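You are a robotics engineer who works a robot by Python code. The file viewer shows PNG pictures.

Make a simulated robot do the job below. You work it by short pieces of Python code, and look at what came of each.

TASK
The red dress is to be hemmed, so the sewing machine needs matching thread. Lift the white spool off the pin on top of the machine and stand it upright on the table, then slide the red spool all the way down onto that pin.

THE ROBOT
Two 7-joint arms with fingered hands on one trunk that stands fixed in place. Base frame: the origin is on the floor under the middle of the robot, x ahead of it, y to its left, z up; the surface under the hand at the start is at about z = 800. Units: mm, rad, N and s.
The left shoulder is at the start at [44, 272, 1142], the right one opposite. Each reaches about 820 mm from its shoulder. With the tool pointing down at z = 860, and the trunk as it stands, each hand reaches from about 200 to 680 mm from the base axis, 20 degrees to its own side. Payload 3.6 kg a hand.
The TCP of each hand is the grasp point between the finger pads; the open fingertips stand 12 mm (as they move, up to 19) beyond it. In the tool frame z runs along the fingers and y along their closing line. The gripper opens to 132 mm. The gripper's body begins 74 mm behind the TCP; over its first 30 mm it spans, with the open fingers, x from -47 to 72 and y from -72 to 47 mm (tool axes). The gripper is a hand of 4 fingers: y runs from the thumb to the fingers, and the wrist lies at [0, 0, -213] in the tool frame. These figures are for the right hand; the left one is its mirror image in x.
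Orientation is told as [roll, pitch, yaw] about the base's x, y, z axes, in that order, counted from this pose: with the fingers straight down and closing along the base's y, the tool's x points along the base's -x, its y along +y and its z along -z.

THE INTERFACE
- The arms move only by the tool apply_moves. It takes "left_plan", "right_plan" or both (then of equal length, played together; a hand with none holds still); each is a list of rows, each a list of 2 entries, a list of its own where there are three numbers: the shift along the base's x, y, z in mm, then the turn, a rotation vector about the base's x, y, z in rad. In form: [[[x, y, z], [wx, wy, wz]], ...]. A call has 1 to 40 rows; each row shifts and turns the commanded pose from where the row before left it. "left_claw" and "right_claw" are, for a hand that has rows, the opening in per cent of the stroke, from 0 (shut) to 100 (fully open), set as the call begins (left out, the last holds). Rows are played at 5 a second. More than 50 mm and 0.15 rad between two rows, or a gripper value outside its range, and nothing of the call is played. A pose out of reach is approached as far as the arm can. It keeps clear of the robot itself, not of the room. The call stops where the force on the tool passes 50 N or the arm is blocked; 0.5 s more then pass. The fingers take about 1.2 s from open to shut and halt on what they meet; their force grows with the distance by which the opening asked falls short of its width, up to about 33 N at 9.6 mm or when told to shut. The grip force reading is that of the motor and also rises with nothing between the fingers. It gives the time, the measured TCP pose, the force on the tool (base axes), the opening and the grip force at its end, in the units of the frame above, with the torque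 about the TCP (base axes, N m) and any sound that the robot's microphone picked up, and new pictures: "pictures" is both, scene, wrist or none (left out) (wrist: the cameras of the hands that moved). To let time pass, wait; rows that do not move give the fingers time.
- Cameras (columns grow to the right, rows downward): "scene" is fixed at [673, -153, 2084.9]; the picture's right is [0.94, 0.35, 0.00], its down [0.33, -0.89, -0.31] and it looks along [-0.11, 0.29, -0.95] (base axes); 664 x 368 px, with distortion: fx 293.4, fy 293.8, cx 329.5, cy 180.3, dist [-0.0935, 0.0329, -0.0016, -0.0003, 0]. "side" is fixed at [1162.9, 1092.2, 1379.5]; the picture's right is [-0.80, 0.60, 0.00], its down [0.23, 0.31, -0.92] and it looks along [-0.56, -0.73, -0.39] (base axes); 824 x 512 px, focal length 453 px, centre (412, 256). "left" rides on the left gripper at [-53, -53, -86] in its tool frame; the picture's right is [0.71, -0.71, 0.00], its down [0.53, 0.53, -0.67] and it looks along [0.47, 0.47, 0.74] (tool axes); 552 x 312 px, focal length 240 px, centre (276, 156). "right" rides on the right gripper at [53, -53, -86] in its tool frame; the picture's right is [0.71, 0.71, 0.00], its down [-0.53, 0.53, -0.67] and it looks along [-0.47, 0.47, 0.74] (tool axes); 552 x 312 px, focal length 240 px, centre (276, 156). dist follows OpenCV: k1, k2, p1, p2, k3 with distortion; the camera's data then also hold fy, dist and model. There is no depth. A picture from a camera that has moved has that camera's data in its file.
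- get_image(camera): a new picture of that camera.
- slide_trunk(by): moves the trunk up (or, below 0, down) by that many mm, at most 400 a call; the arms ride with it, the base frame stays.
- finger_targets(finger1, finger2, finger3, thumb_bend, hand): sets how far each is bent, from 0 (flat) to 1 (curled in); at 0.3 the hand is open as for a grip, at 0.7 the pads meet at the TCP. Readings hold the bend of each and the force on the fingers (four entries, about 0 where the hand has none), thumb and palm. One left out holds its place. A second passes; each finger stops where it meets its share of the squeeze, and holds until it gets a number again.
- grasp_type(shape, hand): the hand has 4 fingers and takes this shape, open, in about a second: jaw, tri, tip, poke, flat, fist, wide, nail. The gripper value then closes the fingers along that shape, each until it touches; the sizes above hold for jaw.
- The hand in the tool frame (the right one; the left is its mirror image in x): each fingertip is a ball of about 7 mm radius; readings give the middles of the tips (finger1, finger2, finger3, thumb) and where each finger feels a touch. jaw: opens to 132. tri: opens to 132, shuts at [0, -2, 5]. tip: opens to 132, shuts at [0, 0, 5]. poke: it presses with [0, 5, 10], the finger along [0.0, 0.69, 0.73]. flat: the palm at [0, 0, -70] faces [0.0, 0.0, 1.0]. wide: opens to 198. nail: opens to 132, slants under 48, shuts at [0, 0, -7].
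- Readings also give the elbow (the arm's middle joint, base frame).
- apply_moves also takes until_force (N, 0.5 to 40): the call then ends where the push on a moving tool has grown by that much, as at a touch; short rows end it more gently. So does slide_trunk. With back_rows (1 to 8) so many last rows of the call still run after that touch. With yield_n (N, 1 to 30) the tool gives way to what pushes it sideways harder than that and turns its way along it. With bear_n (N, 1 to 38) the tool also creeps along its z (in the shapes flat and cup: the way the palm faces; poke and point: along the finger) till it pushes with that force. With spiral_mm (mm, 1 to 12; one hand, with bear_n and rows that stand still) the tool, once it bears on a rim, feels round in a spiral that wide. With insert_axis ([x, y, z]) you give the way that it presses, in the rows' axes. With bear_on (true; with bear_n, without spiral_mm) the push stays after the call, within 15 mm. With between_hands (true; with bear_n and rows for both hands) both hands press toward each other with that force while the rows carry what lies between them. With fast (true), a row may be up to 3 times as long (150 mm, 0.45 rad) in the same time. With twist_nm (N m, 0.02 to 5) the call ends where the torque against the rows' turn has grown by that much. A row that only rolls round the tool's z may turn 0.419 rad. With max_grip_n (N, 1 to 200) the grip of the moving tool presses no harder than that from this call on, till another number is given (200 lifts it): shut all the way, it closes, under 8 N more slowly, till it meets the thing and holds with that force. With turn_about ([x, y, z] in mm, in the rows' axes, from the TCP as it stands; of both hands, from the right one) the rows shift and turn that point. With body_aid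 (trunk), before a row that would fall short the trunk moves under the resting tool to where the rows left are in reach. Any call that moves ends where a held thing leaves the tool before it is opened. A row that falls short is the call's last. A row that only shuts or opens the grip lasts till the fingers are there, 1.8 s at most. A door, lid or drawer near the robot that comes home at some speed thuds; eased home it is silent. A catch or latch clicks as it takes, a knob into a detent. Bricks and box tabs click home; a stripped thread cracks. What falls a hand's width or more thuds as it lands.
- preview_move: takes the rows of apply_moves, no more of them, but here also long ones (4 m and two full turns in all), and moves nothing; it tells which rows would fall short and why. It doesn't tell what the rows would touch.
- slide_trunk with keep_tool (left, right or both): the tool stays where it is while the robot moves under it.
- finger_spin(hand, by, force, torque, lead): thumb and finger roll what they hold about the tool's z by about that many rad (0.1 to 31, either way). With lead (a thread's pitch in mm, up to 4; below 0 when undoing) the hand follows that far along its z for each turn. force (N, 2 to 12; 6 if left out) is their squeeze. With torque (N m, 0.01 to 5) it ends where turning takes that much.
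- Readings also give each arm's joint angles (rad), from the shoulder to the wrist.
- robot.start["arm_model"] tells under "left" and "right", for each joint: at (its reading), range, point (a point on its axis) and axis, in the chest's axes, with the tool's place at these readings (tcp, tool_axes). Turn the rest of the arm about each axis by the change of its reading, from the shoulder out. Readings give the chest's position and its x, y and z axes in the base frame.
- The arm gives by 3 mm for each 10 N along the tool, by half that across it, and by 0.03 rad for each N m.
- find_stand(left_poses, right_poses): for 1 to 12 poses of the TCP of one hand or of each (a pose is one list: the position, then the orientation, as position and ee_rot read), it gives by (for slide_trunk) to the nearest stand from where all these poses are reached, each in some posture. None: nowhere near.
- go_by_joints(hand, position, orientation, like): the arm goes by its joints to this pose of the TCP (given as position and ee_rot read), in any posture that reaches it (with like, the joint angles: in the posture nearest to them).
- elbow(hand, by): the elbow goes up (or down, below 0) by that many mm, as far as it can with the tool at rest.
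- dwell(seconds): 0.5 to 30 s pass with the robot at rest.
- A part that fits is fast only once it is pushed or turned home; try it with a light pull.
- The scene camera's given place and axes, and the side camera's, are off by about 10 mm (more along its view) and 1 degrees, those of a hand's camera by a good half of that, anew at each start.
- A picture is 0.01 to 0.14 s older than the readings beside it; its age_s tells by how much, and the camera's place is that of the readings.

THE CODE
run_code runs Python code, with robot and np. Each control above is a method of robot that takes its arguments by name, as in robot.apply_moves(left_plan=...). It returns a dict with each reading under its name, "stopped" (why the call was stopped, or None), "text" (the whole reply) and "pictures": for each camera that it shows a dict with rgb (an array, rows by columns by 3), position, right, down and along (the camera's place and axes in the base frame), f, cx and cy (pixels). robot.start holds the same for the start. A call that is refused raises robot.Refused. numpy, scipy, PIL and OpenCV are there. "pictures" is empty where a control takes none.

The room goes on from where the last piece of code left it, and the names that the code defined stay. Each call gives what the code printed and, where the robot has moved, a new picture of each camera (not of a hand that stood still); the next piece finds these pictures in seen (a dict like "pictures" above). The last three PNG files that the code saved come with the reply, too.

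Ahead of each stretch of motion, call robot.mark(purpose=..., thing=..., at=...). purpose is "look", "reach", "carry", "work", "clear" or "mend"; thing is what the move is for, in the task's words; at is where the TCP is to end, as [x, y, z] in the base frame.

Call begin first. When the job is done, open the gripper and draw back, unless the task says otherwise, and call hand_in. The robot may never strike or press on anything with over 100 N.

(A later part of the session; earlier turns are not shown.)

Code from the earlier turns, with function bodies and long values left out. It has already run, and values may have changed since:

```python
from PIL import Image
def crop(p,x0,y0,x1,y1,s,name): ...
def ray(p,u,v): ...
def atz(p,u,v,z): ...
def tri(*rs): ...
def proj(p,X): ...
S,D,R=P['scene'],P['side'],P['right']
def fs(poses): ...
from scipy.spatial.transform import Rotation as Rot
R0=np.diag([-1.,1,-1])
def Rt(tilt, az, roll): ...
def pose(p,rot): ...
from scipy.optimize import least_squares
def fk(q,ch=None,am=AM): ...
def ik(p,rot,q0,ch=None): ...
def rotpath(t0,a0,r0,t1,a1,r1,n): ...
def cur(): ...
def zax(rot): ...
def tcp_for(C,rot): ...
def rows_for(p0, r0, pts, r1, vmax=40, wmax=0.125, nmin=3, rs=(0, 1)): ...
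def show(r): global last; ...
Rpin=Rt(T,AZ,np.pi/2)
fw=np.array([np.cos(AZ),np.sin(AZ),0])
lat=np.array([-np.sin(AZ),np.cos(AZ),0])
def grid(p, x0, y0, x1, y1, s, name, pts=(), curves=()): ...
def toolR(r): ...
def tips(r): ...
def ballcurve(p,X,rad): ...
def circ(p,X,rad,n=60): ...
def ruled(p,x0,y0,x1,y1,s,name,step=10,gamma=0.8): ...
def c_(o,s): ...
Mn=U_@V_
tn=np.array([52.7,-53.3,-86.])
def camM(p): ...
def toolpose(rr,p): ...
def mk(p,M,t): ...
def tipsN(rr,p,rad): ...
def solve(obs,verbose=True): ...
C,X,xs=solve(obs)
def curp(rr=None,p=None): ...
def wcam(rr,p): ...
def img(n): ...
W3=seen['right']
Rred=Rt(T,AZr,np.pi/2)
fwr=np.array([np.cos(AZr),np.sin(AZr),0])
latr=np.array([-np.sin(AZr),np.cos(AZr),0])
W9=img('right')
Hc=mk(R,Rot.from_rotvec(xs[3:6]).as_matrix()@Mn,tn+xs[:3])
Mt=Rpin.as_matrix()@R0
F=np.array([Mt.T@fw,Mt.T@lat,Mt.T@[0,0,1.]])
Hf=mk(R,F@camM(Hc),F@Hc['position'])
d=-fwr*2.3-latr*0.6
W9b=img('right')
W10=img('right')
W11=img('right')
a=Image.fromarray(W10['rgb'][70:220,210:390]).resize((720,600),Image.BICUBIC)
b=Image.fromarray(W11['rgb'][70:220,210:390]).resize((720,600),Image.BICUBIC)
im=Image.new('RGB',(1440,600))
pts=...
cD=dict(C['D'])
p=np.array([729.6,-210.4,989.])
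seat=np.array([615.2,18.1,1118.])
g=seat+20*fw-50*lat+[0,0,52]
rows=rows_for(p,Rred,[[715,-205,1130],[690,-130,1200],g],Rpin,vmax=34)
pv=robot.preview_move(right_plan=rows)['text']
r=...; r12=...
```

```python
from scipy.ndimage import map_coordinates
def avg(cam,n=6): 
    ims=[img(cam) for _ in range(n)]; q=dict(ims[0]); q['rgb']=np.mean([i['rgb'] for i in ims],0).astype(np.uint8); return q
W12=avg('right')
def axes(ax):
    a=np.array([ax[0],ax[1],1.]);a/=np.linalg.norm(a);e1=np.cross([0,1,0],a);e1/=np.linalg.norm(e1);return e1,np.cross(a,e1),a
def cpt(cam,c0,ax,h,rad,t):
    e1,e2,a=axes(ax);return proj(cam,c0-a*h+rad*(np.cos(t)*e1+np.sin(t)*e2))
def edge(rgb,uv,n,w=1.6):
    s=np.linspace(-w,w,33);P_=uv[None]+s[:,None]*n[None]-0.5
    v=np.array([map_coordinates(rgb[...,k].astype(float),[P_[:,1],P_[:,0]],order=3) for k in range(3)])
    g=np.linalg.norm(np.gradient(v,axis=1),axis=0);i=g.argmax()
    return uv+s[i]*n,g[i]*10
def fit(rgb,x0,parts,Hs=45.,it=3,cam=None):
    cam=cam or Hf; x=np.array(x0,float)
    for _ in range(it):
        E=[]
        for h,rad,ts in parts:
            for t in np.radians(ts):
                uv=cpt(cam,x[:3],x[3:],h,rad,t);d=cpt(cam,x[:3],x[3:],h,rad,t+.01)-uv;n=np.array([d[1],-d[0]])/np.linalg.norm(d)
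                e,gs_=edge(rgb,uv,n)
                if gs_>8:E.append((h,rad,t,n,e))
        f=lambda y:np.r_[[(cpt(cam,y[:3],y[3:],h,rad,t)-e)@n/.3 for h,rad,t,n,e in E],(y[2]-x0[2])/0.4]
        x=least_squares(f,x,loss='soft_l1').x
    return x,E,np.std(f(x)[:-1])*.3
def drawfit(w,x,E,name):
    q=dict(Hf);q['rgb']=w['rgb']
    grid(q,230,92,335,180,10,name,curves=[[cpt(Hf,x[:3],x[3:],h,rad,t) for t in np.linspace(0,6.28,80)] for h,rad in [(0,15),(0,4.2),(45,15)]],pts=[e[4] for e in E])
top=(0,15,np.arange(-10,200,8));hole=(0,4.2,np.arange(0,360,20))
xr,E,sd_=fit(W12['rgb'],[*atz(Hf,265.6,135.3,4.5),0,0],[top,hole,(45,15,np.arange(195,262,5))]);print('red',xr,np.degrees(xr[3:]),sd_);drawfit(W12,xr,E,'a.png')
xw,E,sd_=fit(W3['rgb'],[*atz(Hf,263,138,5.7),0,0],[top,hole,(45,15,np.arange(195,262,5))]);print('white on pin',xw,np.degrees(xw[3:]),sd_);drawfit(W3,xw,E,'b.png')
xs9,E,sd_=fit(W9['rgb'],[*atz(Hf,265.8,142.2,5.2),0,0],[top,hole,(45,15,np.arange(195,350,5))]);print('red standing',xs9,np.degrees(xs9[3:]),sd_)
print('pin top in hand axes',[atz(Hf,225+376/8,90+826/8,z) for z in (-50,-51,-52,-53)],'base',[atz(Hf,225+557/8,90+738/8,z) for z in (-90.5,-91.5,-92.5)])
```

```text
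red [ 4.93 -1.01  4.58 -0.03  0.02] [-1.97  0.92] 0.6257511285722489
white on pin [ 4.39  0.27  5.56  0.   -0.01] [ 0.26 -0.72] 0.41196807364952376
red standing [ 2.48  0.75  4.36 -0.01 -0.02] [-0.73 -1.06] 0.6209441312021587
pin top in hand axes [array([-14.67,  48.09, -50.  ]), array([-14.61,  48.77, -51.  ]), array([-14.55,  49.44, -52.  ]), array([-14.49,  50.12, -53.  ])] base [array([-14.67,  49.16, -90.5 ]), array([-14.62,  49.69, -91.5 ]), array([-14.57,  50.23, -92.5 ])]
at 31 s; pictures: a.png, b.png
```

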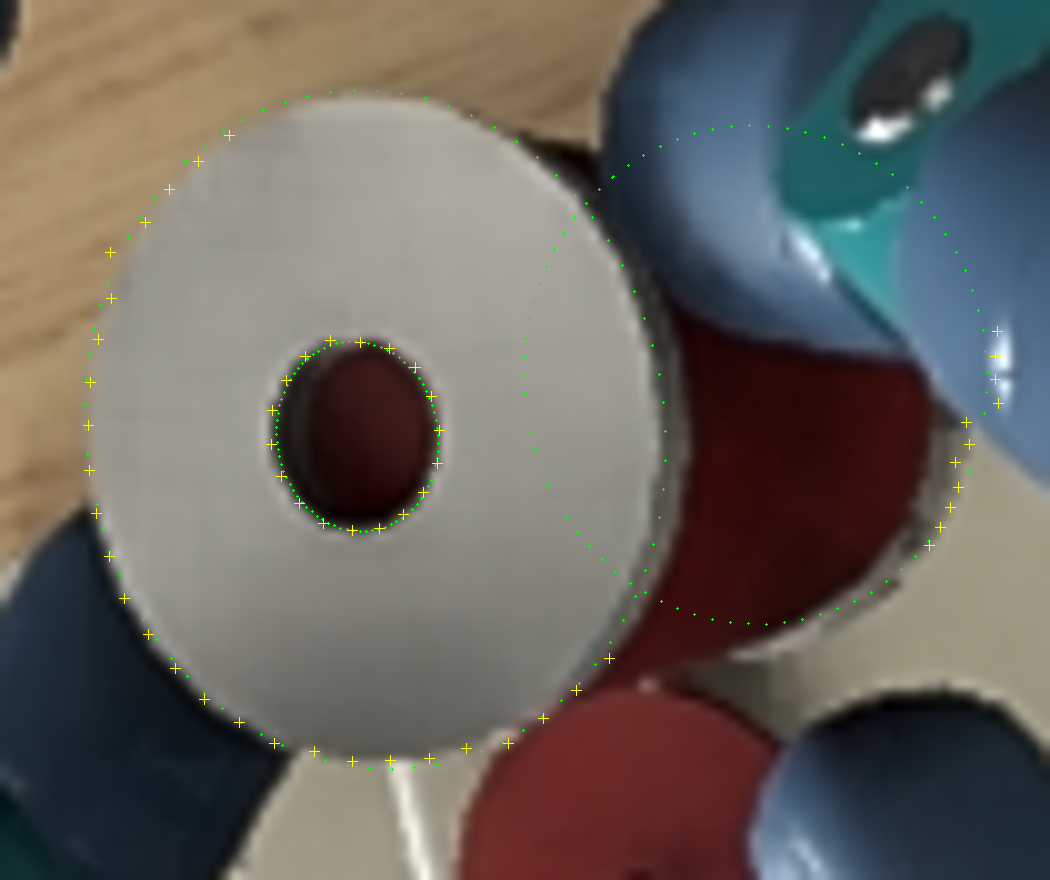

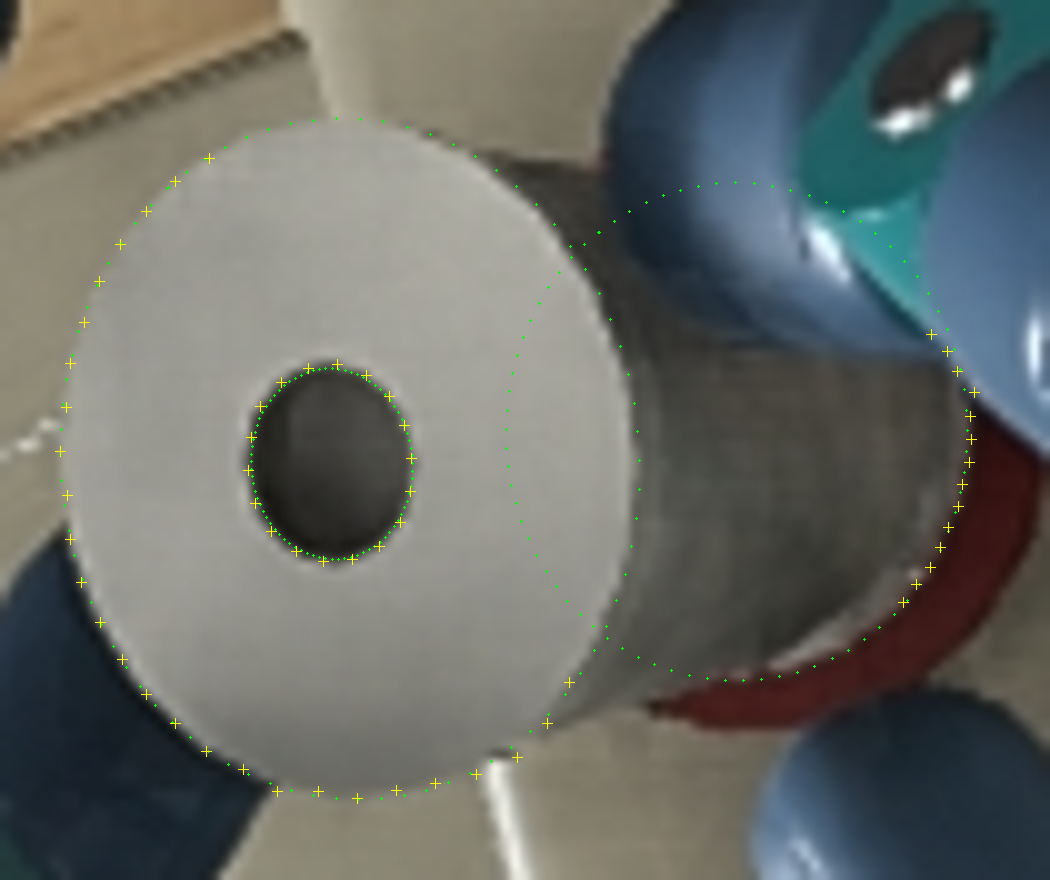

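```python
bot=(45,15,np.arange(150,222,4))
xr,E,sd_=fit(W12['rgb'],[4.93,-1.0,4.5,0.0,0],[top,hole,bot]);print('red',xr,np.degrees(xr[3:]),sd_);drawfit(W12,xr,E,'a.png')
xw,E,sd_=fit(W3['rgb'],[4.4,.27,5.6,0,0],[top,hole,bot]);print('white on pin',xw,np.degrees(xw[3:]),sd_)
xs9,E,sd_=fit(W9['rgb'],[2.48,.75,4.4,0,0],[top,hole,bot]);print('red standing',xs9,np.degrees(xs9[3:]),sd_)
for n,x in (('red',xr),('white',xw)): print(n,'bottom',x[:3]-axes(x[3:])[2]*45)
print((curp(r12,W12)[1]*Rpin.inv()).as_rotvec()*1000)
```

```text
red [ 5.07 -0.82  4.13 -0.02 -0.01] [-1.27 -0.42] 0.5311836318829853
white on pin [ 4.35  0.26  5.61 -0.   -0.  ] [-0.11 -0.25] 0.4114085388505498
red standing [ 2.57  0.9   4.03 -0.01 -0.03] [-0.57 -1.79] 0.6678624472946807
red bottom [  6.07  -0.49 -40.86]
white bottom [  4.44   0.45 -39.39]
[-0.37  3.18 -1.43]
at 31 s; pictures: a.png
```

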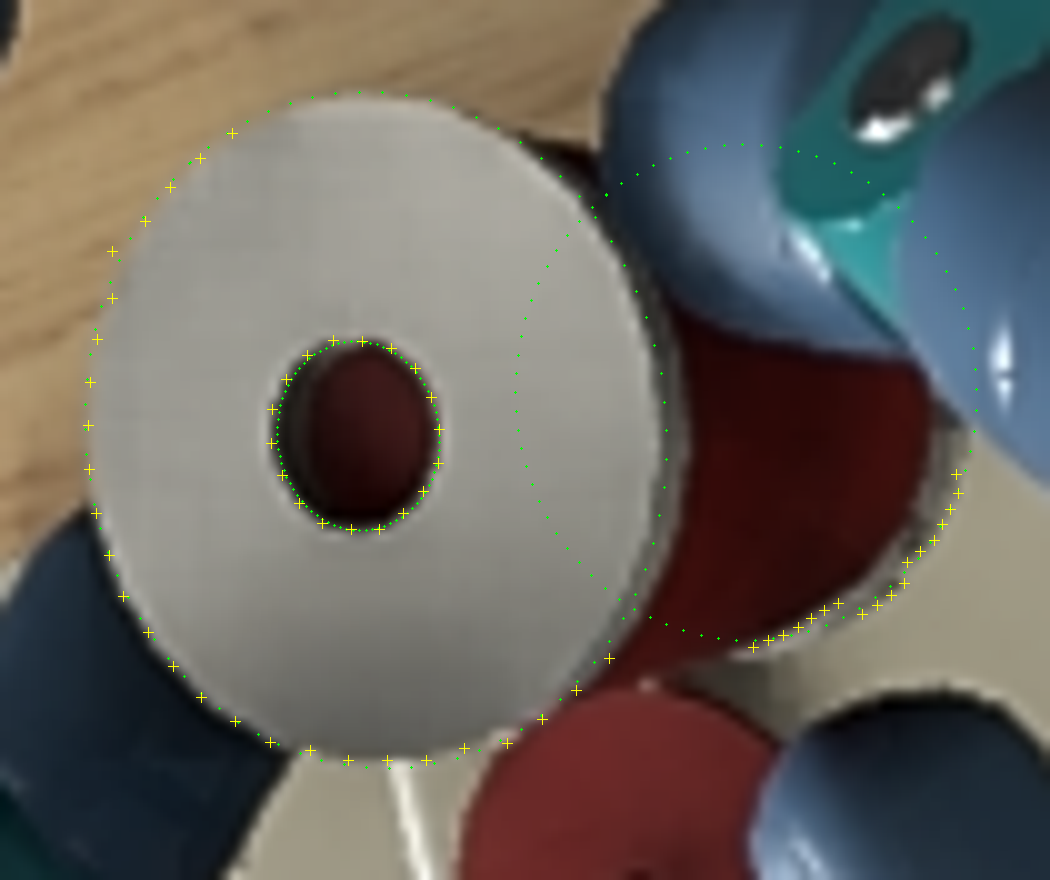

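```python
p=np.array([651.0,-22.1,1169.7]); g=p-19.9*fw+50.4*lat; g[2]=1163.5
rows=rows_for(p,Rpin,[g+[3,-4,7],g],Rpin,vmax=16)
robot.mark(purpose="carry",thing="red spool",at=[float(g[0]),float(g[1]),1118.5])
r=robot.apply_moves(right_plan=rows); show(r)
W13=avg('right',4); r13=r; c=wcam(r,W13); print(curp(r,W13)[0],g)
q=dict(Hf);q['rgb']=W13['rgb']
zf=1078.3-curp(r,W13)[0][2]
grid(q,270,100,370,185,10,'a.png',curves=[circ(q,[5.15,-0.7,zf],18.5,90),circ(q,[5.15,-0.7,zf],2.5,12)])
D13=avg('side',4); ruled(D13,310,140,350,195,18,'b.png')
```

```text
stopped None
time_s 33.4
right_position [613.5, 19.4, 1162.8]
right_ee_rot [-0.763, -0.002, 1.917]
right_contact_force [0.4, -0.2, -0.4]
right_moment [-0.03, 0.02, 0.02]
right_finger_gap 25.1
right_grip_force 7.7
right_bend [0.61, 0.54, 0.62, 0.53]
right_finger forces [7.3, 0.0, 7.4, 0.0, 0.0, 0.1]
right_fingertips [[19.4, 0.5, 9.4], [-0.6, 34.0, 5.3], [-18.7, 0.5, 8.1], [-0.1, -36.0, 5.0]]
right_joint angles [1.84, 0.469, -1.03, 1.229, 1.173, -1.381, -2.33]
right_elbow [352.7, -274.0, 1217.2]
chest position [11.0, -0.4, 1106.8]
right_touch [[15.3, 0.2, 8.8], None, [-13.6, 0.1, 7.8], None]
right joints allow a turn about the tool's z of [5.76, -0.698]
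[ 613.68   19.15 1163.02] [ 615.02   18.42 1163.5 ]
at 33 s; pictures: scene, right, side, a.png, b.png
```

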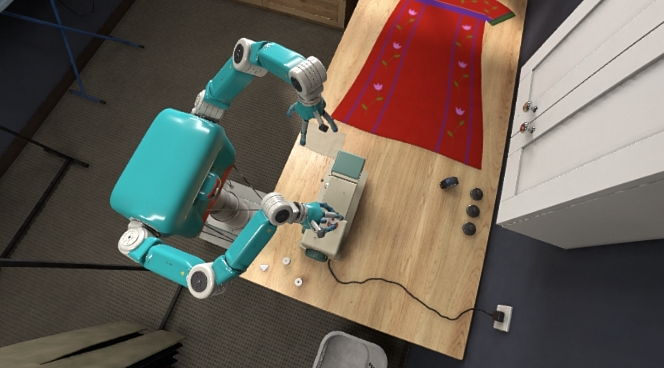

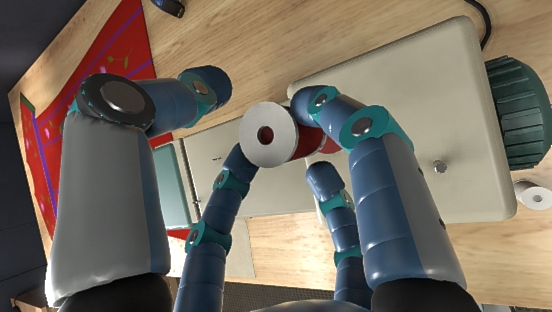

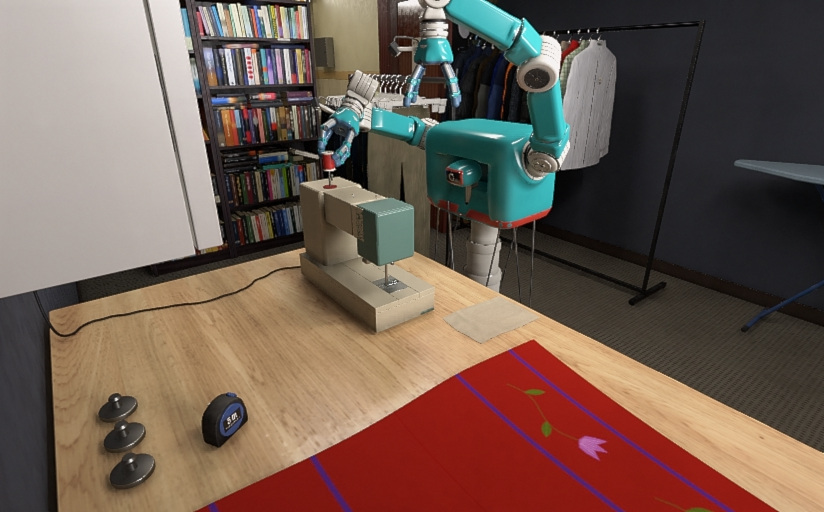

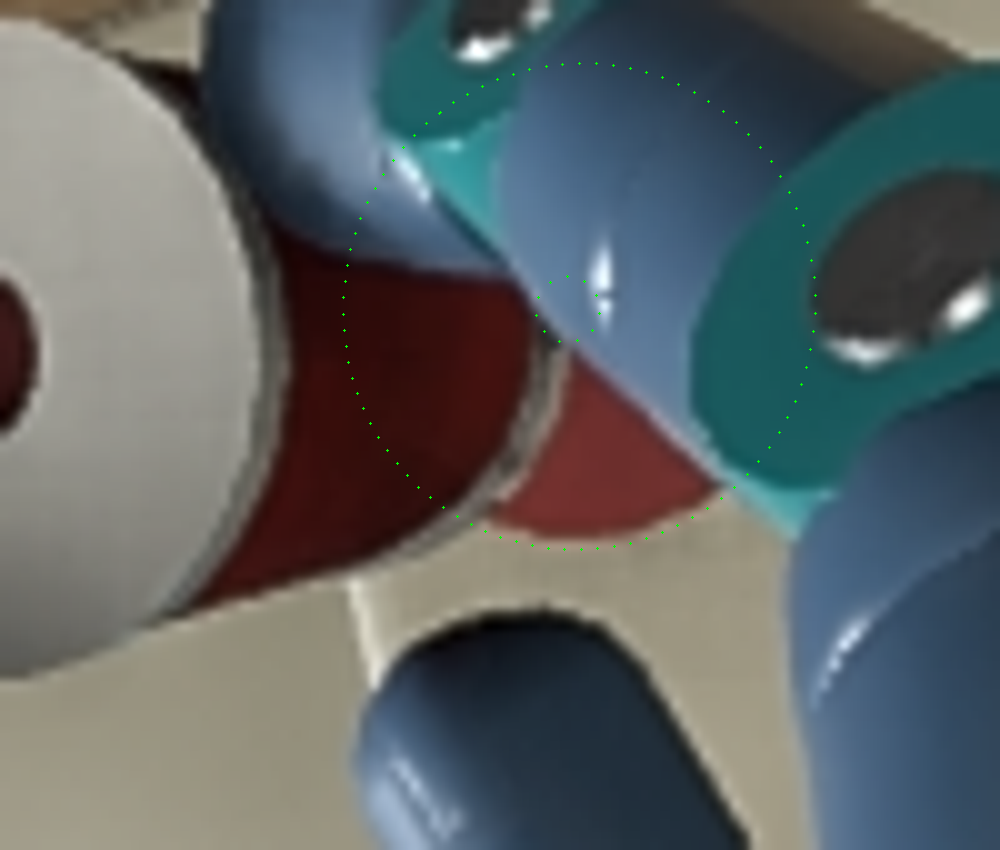

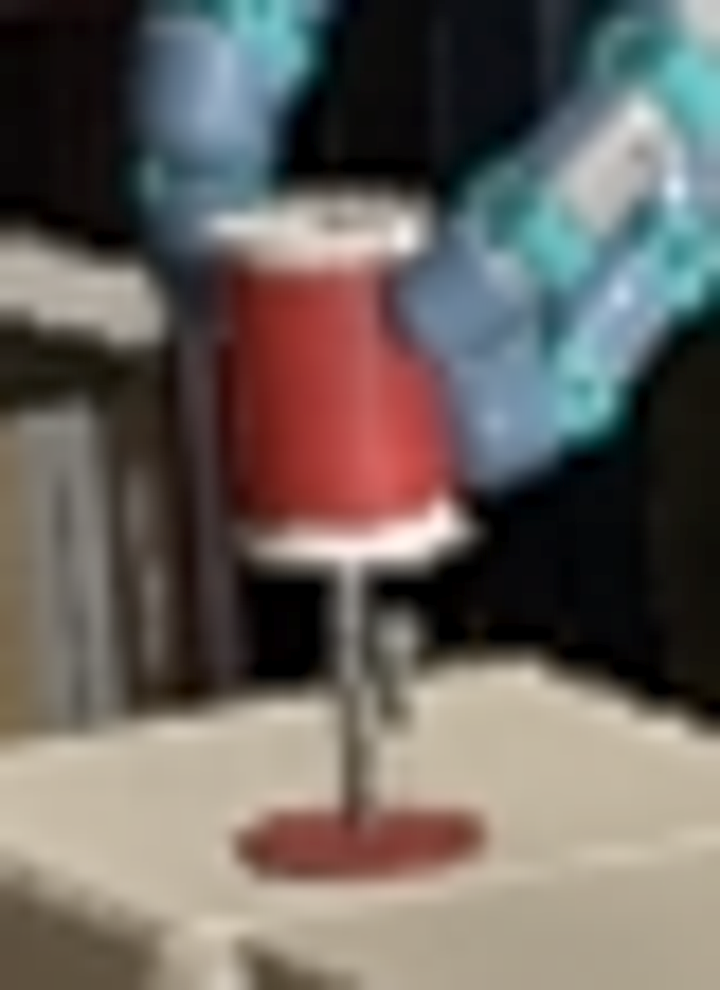

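```python
dz=[0.8,1.2,1.5,1.5,1.5,2,3,4,5,5,5,4,3,2]+[1.2]*8
rows=[[[0,0,-d],[0,0,0]] for d in dz]
rows[0][0][:2]=[0.7,-0.25]; rows[1][0][:2]=[0.4,-0.15]
robot.mark(purpose="carry",thing="red spool",at=[615,18.5,1118.5])
r=robot.apply_moves(right_plan=rows,until_force=3.0); show(r)
W14=avg('right',4); r14=r; print(curp(r,W14)[0])
q=dict(Hf);q['rgb']=W14['rgb']
x14,E,sd_=fit(W14['rgb'],xr,[top,hole,bot]);print(x14)
grid(q,225,90,345,200,8,'a.png')
D14=avg('side',4); ruled(D14,310,150,350,195,18,'b.png')
```

```text
stopped stopped in row 21 (right hand): the force on the tool changed by as much as was asked; the commanded pose now lies on the row's line, as far along as the tool got
time_s 38.2
right_position [615.9, 18.3, 1120.1]
right_ee_rot [-0.766, 0.0, 1.919]
right_contact_force [0.3, 0.6, 1.8]
right_moment [-0.02, -0.03, 0.0]
right_finger_gap 24.9
right_grip_force 7.8
right_bend [0.61, 0.54, 0.62, 0.53]
right_finger forces [7.7, 0.1, 7.8, 0.0, 0.1, 0.0]
right_fingertips [[18.8, 0.1, 8.7], [-0.6, 34.0, 5.3], [-18.7, 0.5, 8.1], [-0.1, -36.0, 5.0]]
right_joint angles [1.759, 0.48, -1.061, 1.314, 1.112, -1.34, -2.269]
right_elbow [358.1, -284.4, 1194.3]
chest position [10.8, -0.3, 1106.8]
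right_touch [[15.5, 0.3, 9.1], None, [-13.9, -0.1, 8.2], None]
right joints allow a turn about the tool's z of [5.411, -0.698]
stopped in row 21 (right hand) the force on the tool changed by as much as was asked; the commanded pose now lies on the row's line, as far along as the tool got
[ 615.22   18.61 1119.95]
[ 5.31 -0.33  3.91 -0.01 -0.01]
at 38 s; pictures: scene, right, side, a.png, b.png
```

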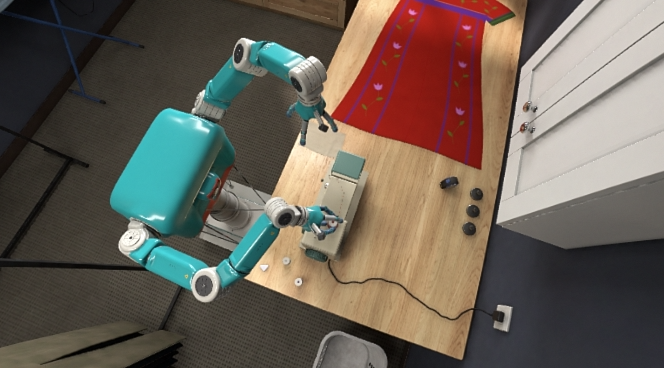

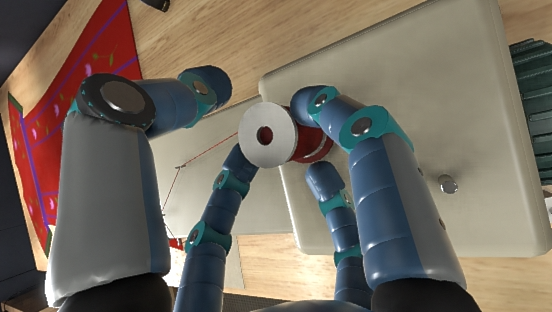

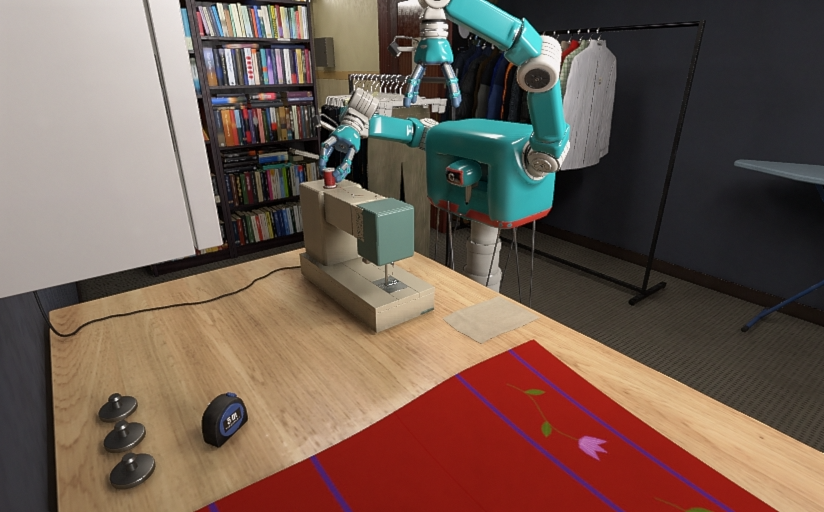

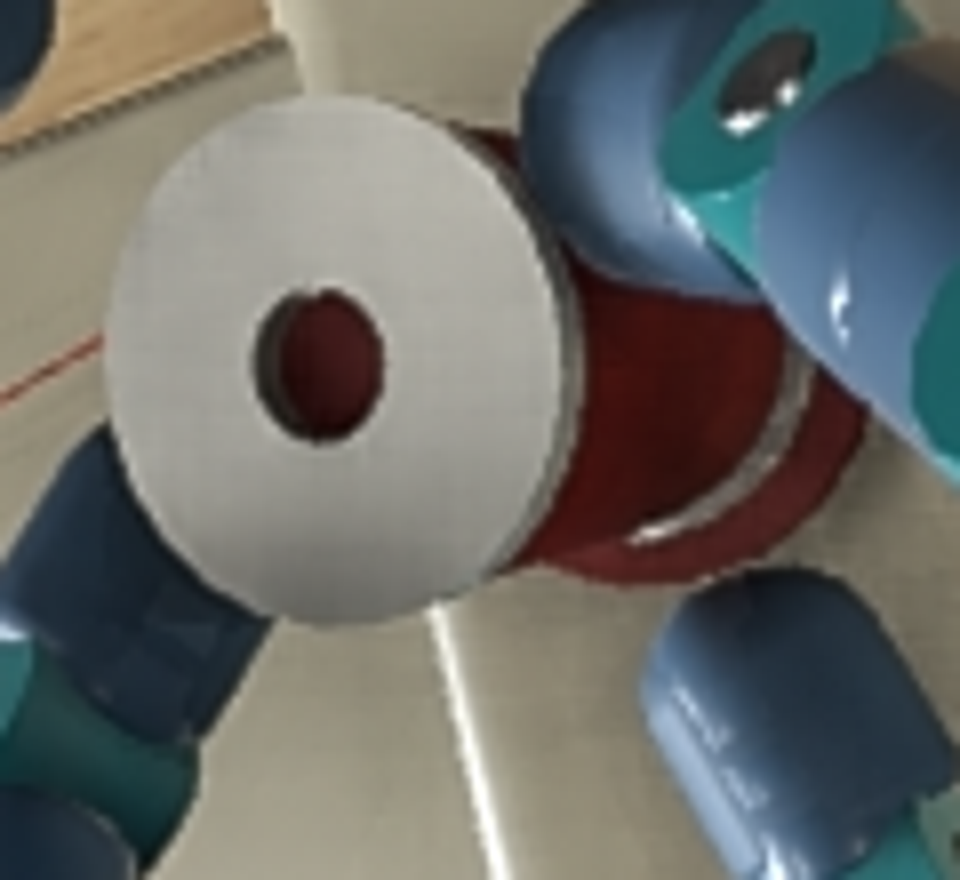

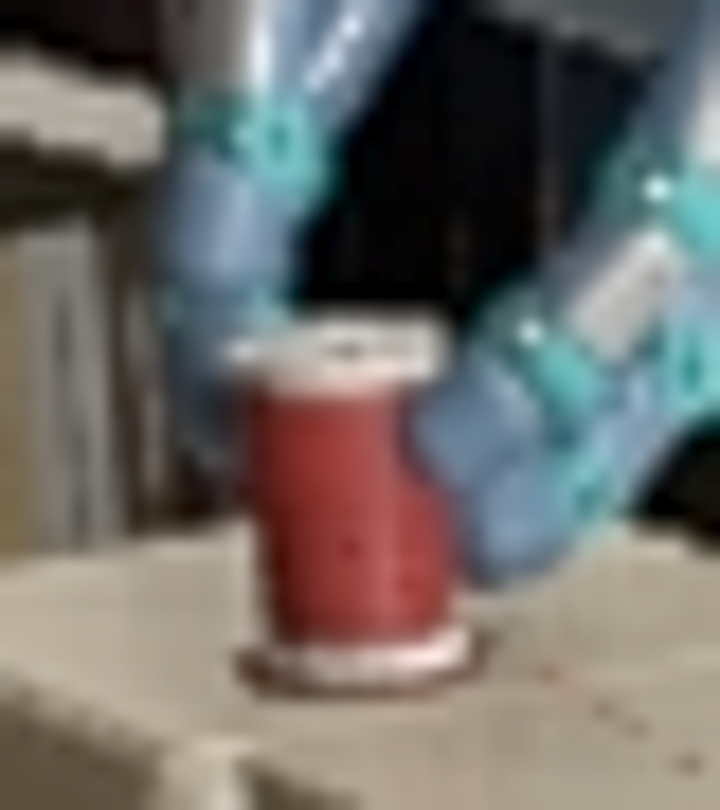

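```python
p=np.array([615.2,18.5,1119.7]); g=p-fw*95+[0,0,125]
robot.mark(purpose="clear",thing="red spool",at=g.tolist())
r=robot.finger_targets(finger1=0.53,finger3=0.53,hand='right'); print(r['right_finger forces'],r['right_fingertips'])
rows=rows_for(p,Rpin,[p-fw*25+[0,0,60],g],Rpin,vmax=28)
pv=robot.preview_move(right_plan=rows)['text'];print(pv)
if pv.startswith('every row') and max(r['right_finger forces'])<1:
    r=robot.apply_moves(right_plan=rows); show(r)
W15=avg('right',3);D15=avg('side',3);S15=avg('scene',3)
ruled(W15,0,0,552,312,2,'a.png',gamma=1)
a=Image.fromarray(D['rgb'][160:200,310:350]).resize((600,600),Image.BICUBIC)
b=Image.fromarray(D15['rgb'][160:200,310:350]).resize((600,600),Image.BICUBIC)
im=Image.new('RGB',(1200,600));im.paste(a,(0,0));im.paste(b,(600,0));im.save('b.png')
a=Image.fromarray(S['rgb'][140:340,240:400]).resize((640,800),Image.BICUBIC)
b=Image.fromarray(S15['rgb'][140:340,240:400]).resize((640,800),Image.BICUBIC)
im=Image.new('RGB',(1280,800));im.paste(a,(0,0));im.paste(b,(640,0));im.save('c.png')
```

```text
[0.1, 0.0, 0.1, 0.0, 0.0, 0.1] [[34.0, 0.4, 5.9], [-0.6, 34.0, 5.3], [-34.1, -0.2, 6.7], [-0.1, -36.0, 5.0]]
every row is in reach
right fingertips at the last pose, as now bent (base frame): [[542.0, -45.0, 1240.0], [506.0, -21.0, 1217.0], [518.0, 19.0, 1240.0], [553.0, -4.0, 1265.0]]
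stopped None
time_s 41.4
right_position [527.0, -15.4, 1244.5]
right_ee_rot [-0.765, 0.001, 1.92]
right_contact_force [-0.1, -0.5, 0.1]
right_moment [-0.02, -0.01, 0.01]
right_finger_gap 33.8
right_grip_force 0.0
right_bend [0.53, 0.54, 0.53, 0.53]
right_finger forces [0.0, 0.0, 0.0, 0.1, 0.0, 0.0]
right_fingertips [[34.0, 0.4, 5.9], [-0.6, 34.0, 5.3], [-34.1, -0.2, 6.7], [-0.1, -36.0, 5.0]]
right_joint angles [1.934, 0.634, -0.906, 1.506, 1.3, -1.613, -2.204]
right_elbow [333.5, -313.7, 1263.0]
chest position [10.9, -0.3, 1106.8]
right joints allow a turn about the tool's z of [5.411, -0.698]
at 41 s; pictures: scene, right, side, a.png, b.png, c.png
```

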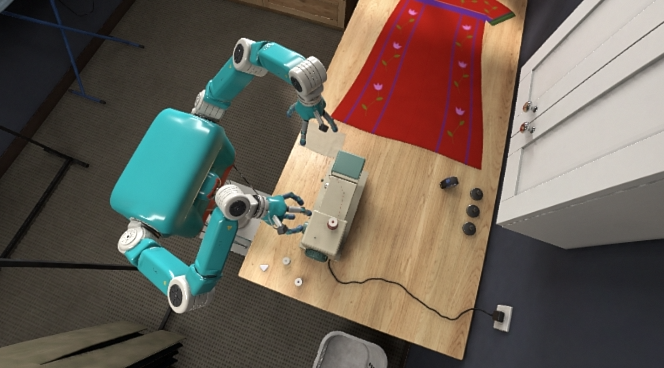

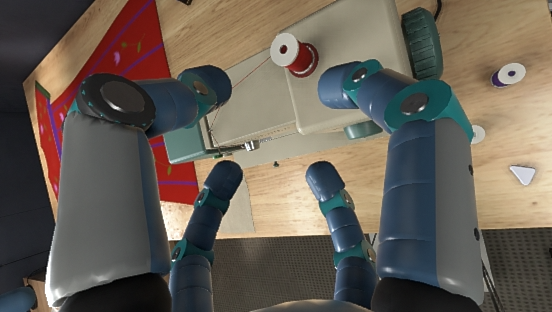

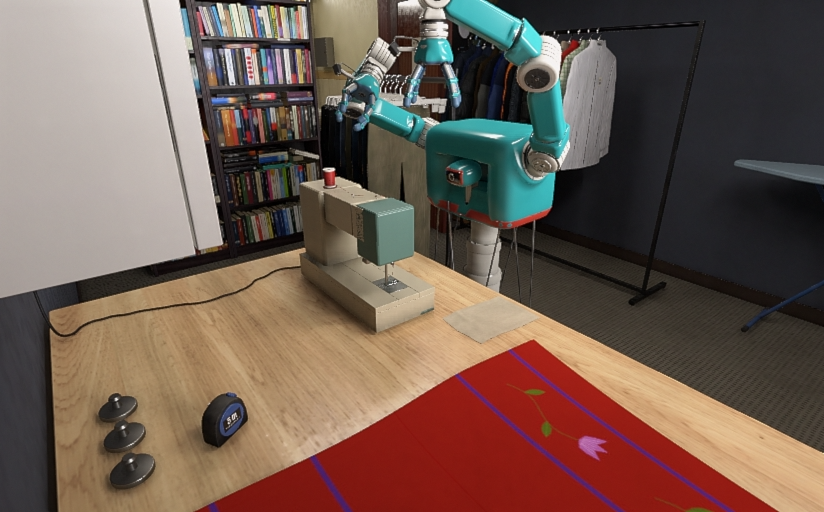

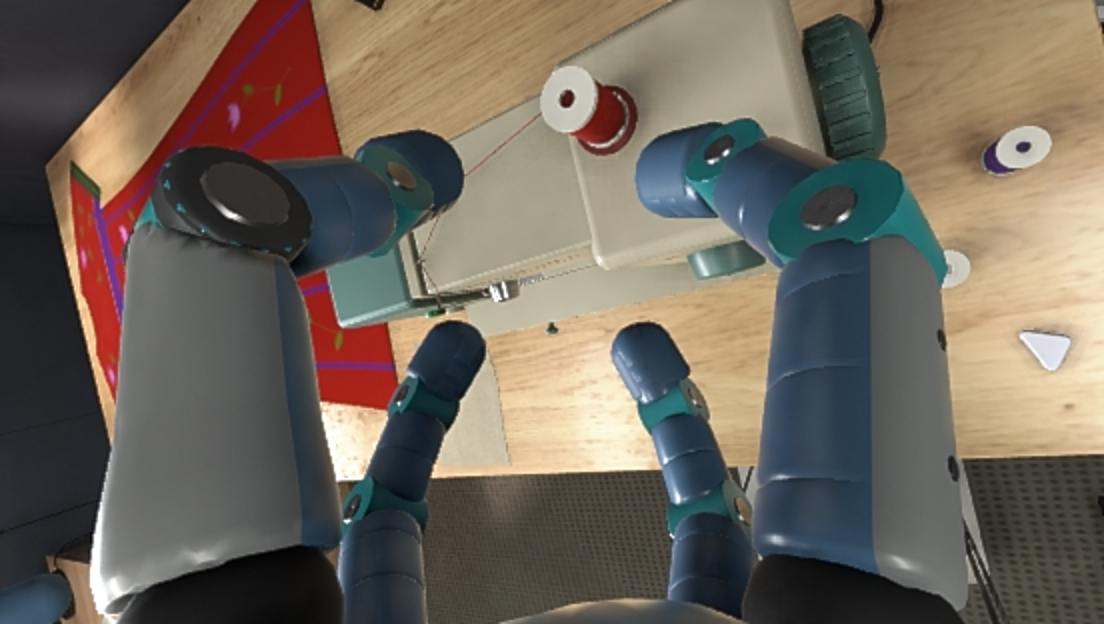

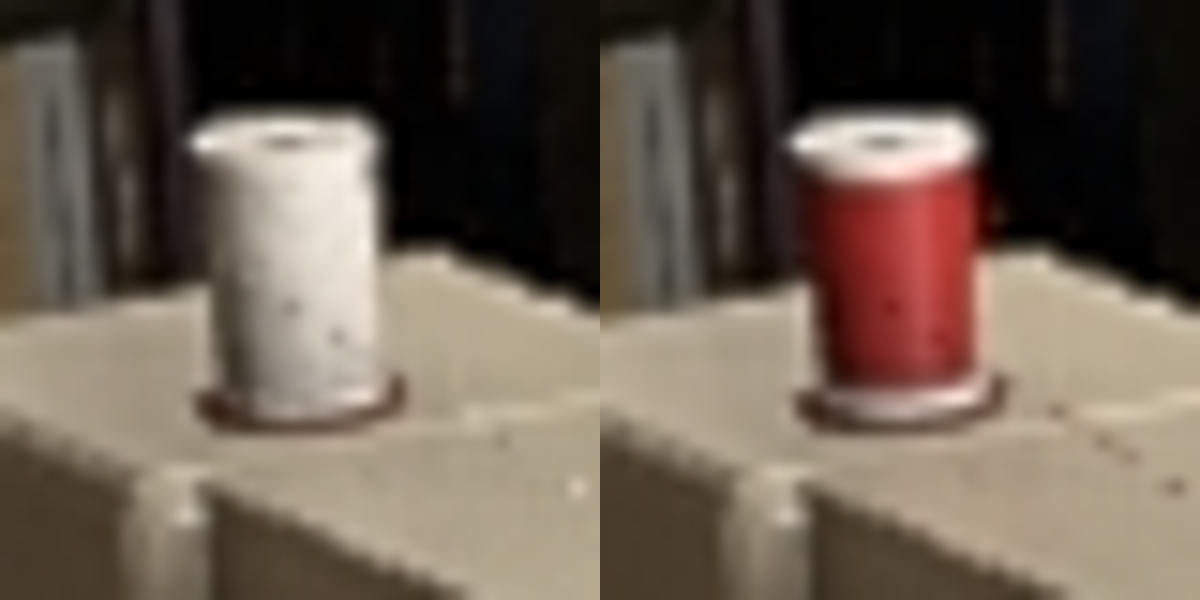

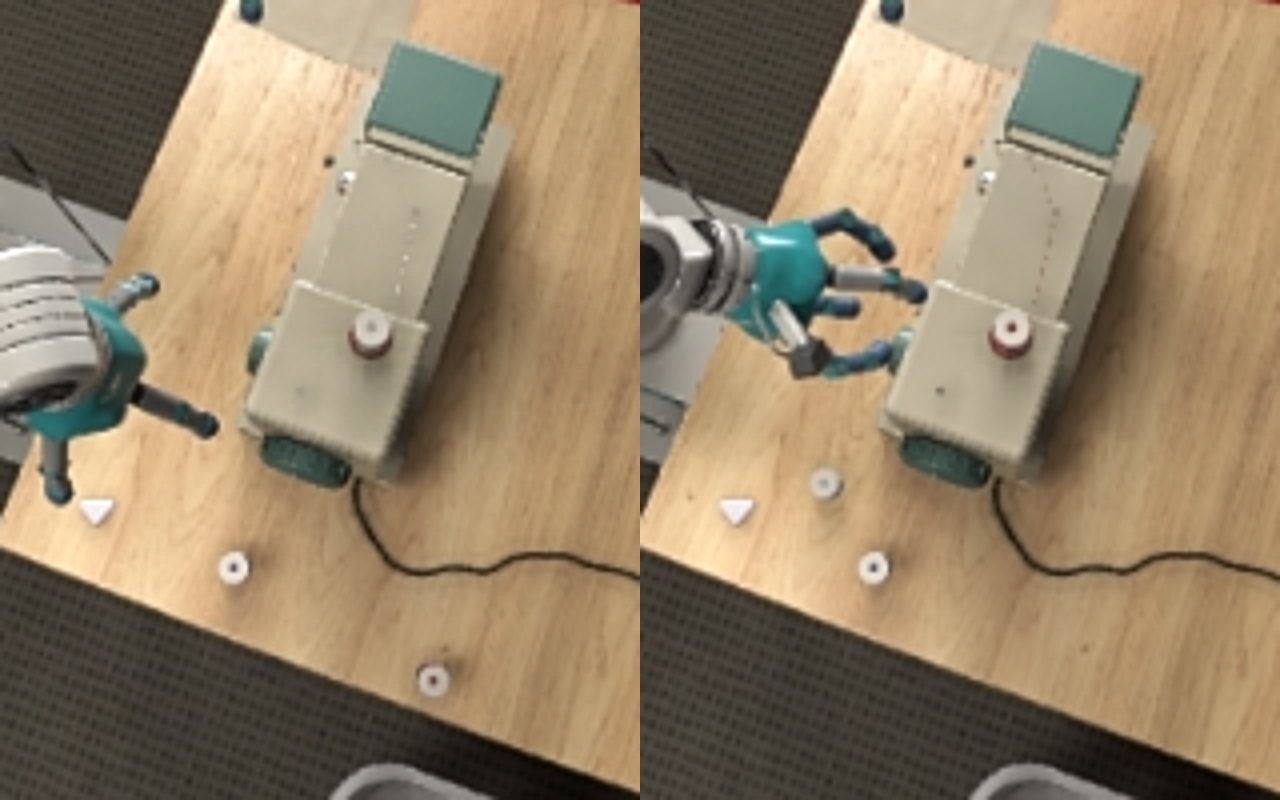

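Request:
hand_in()

```text
Handed in.
```

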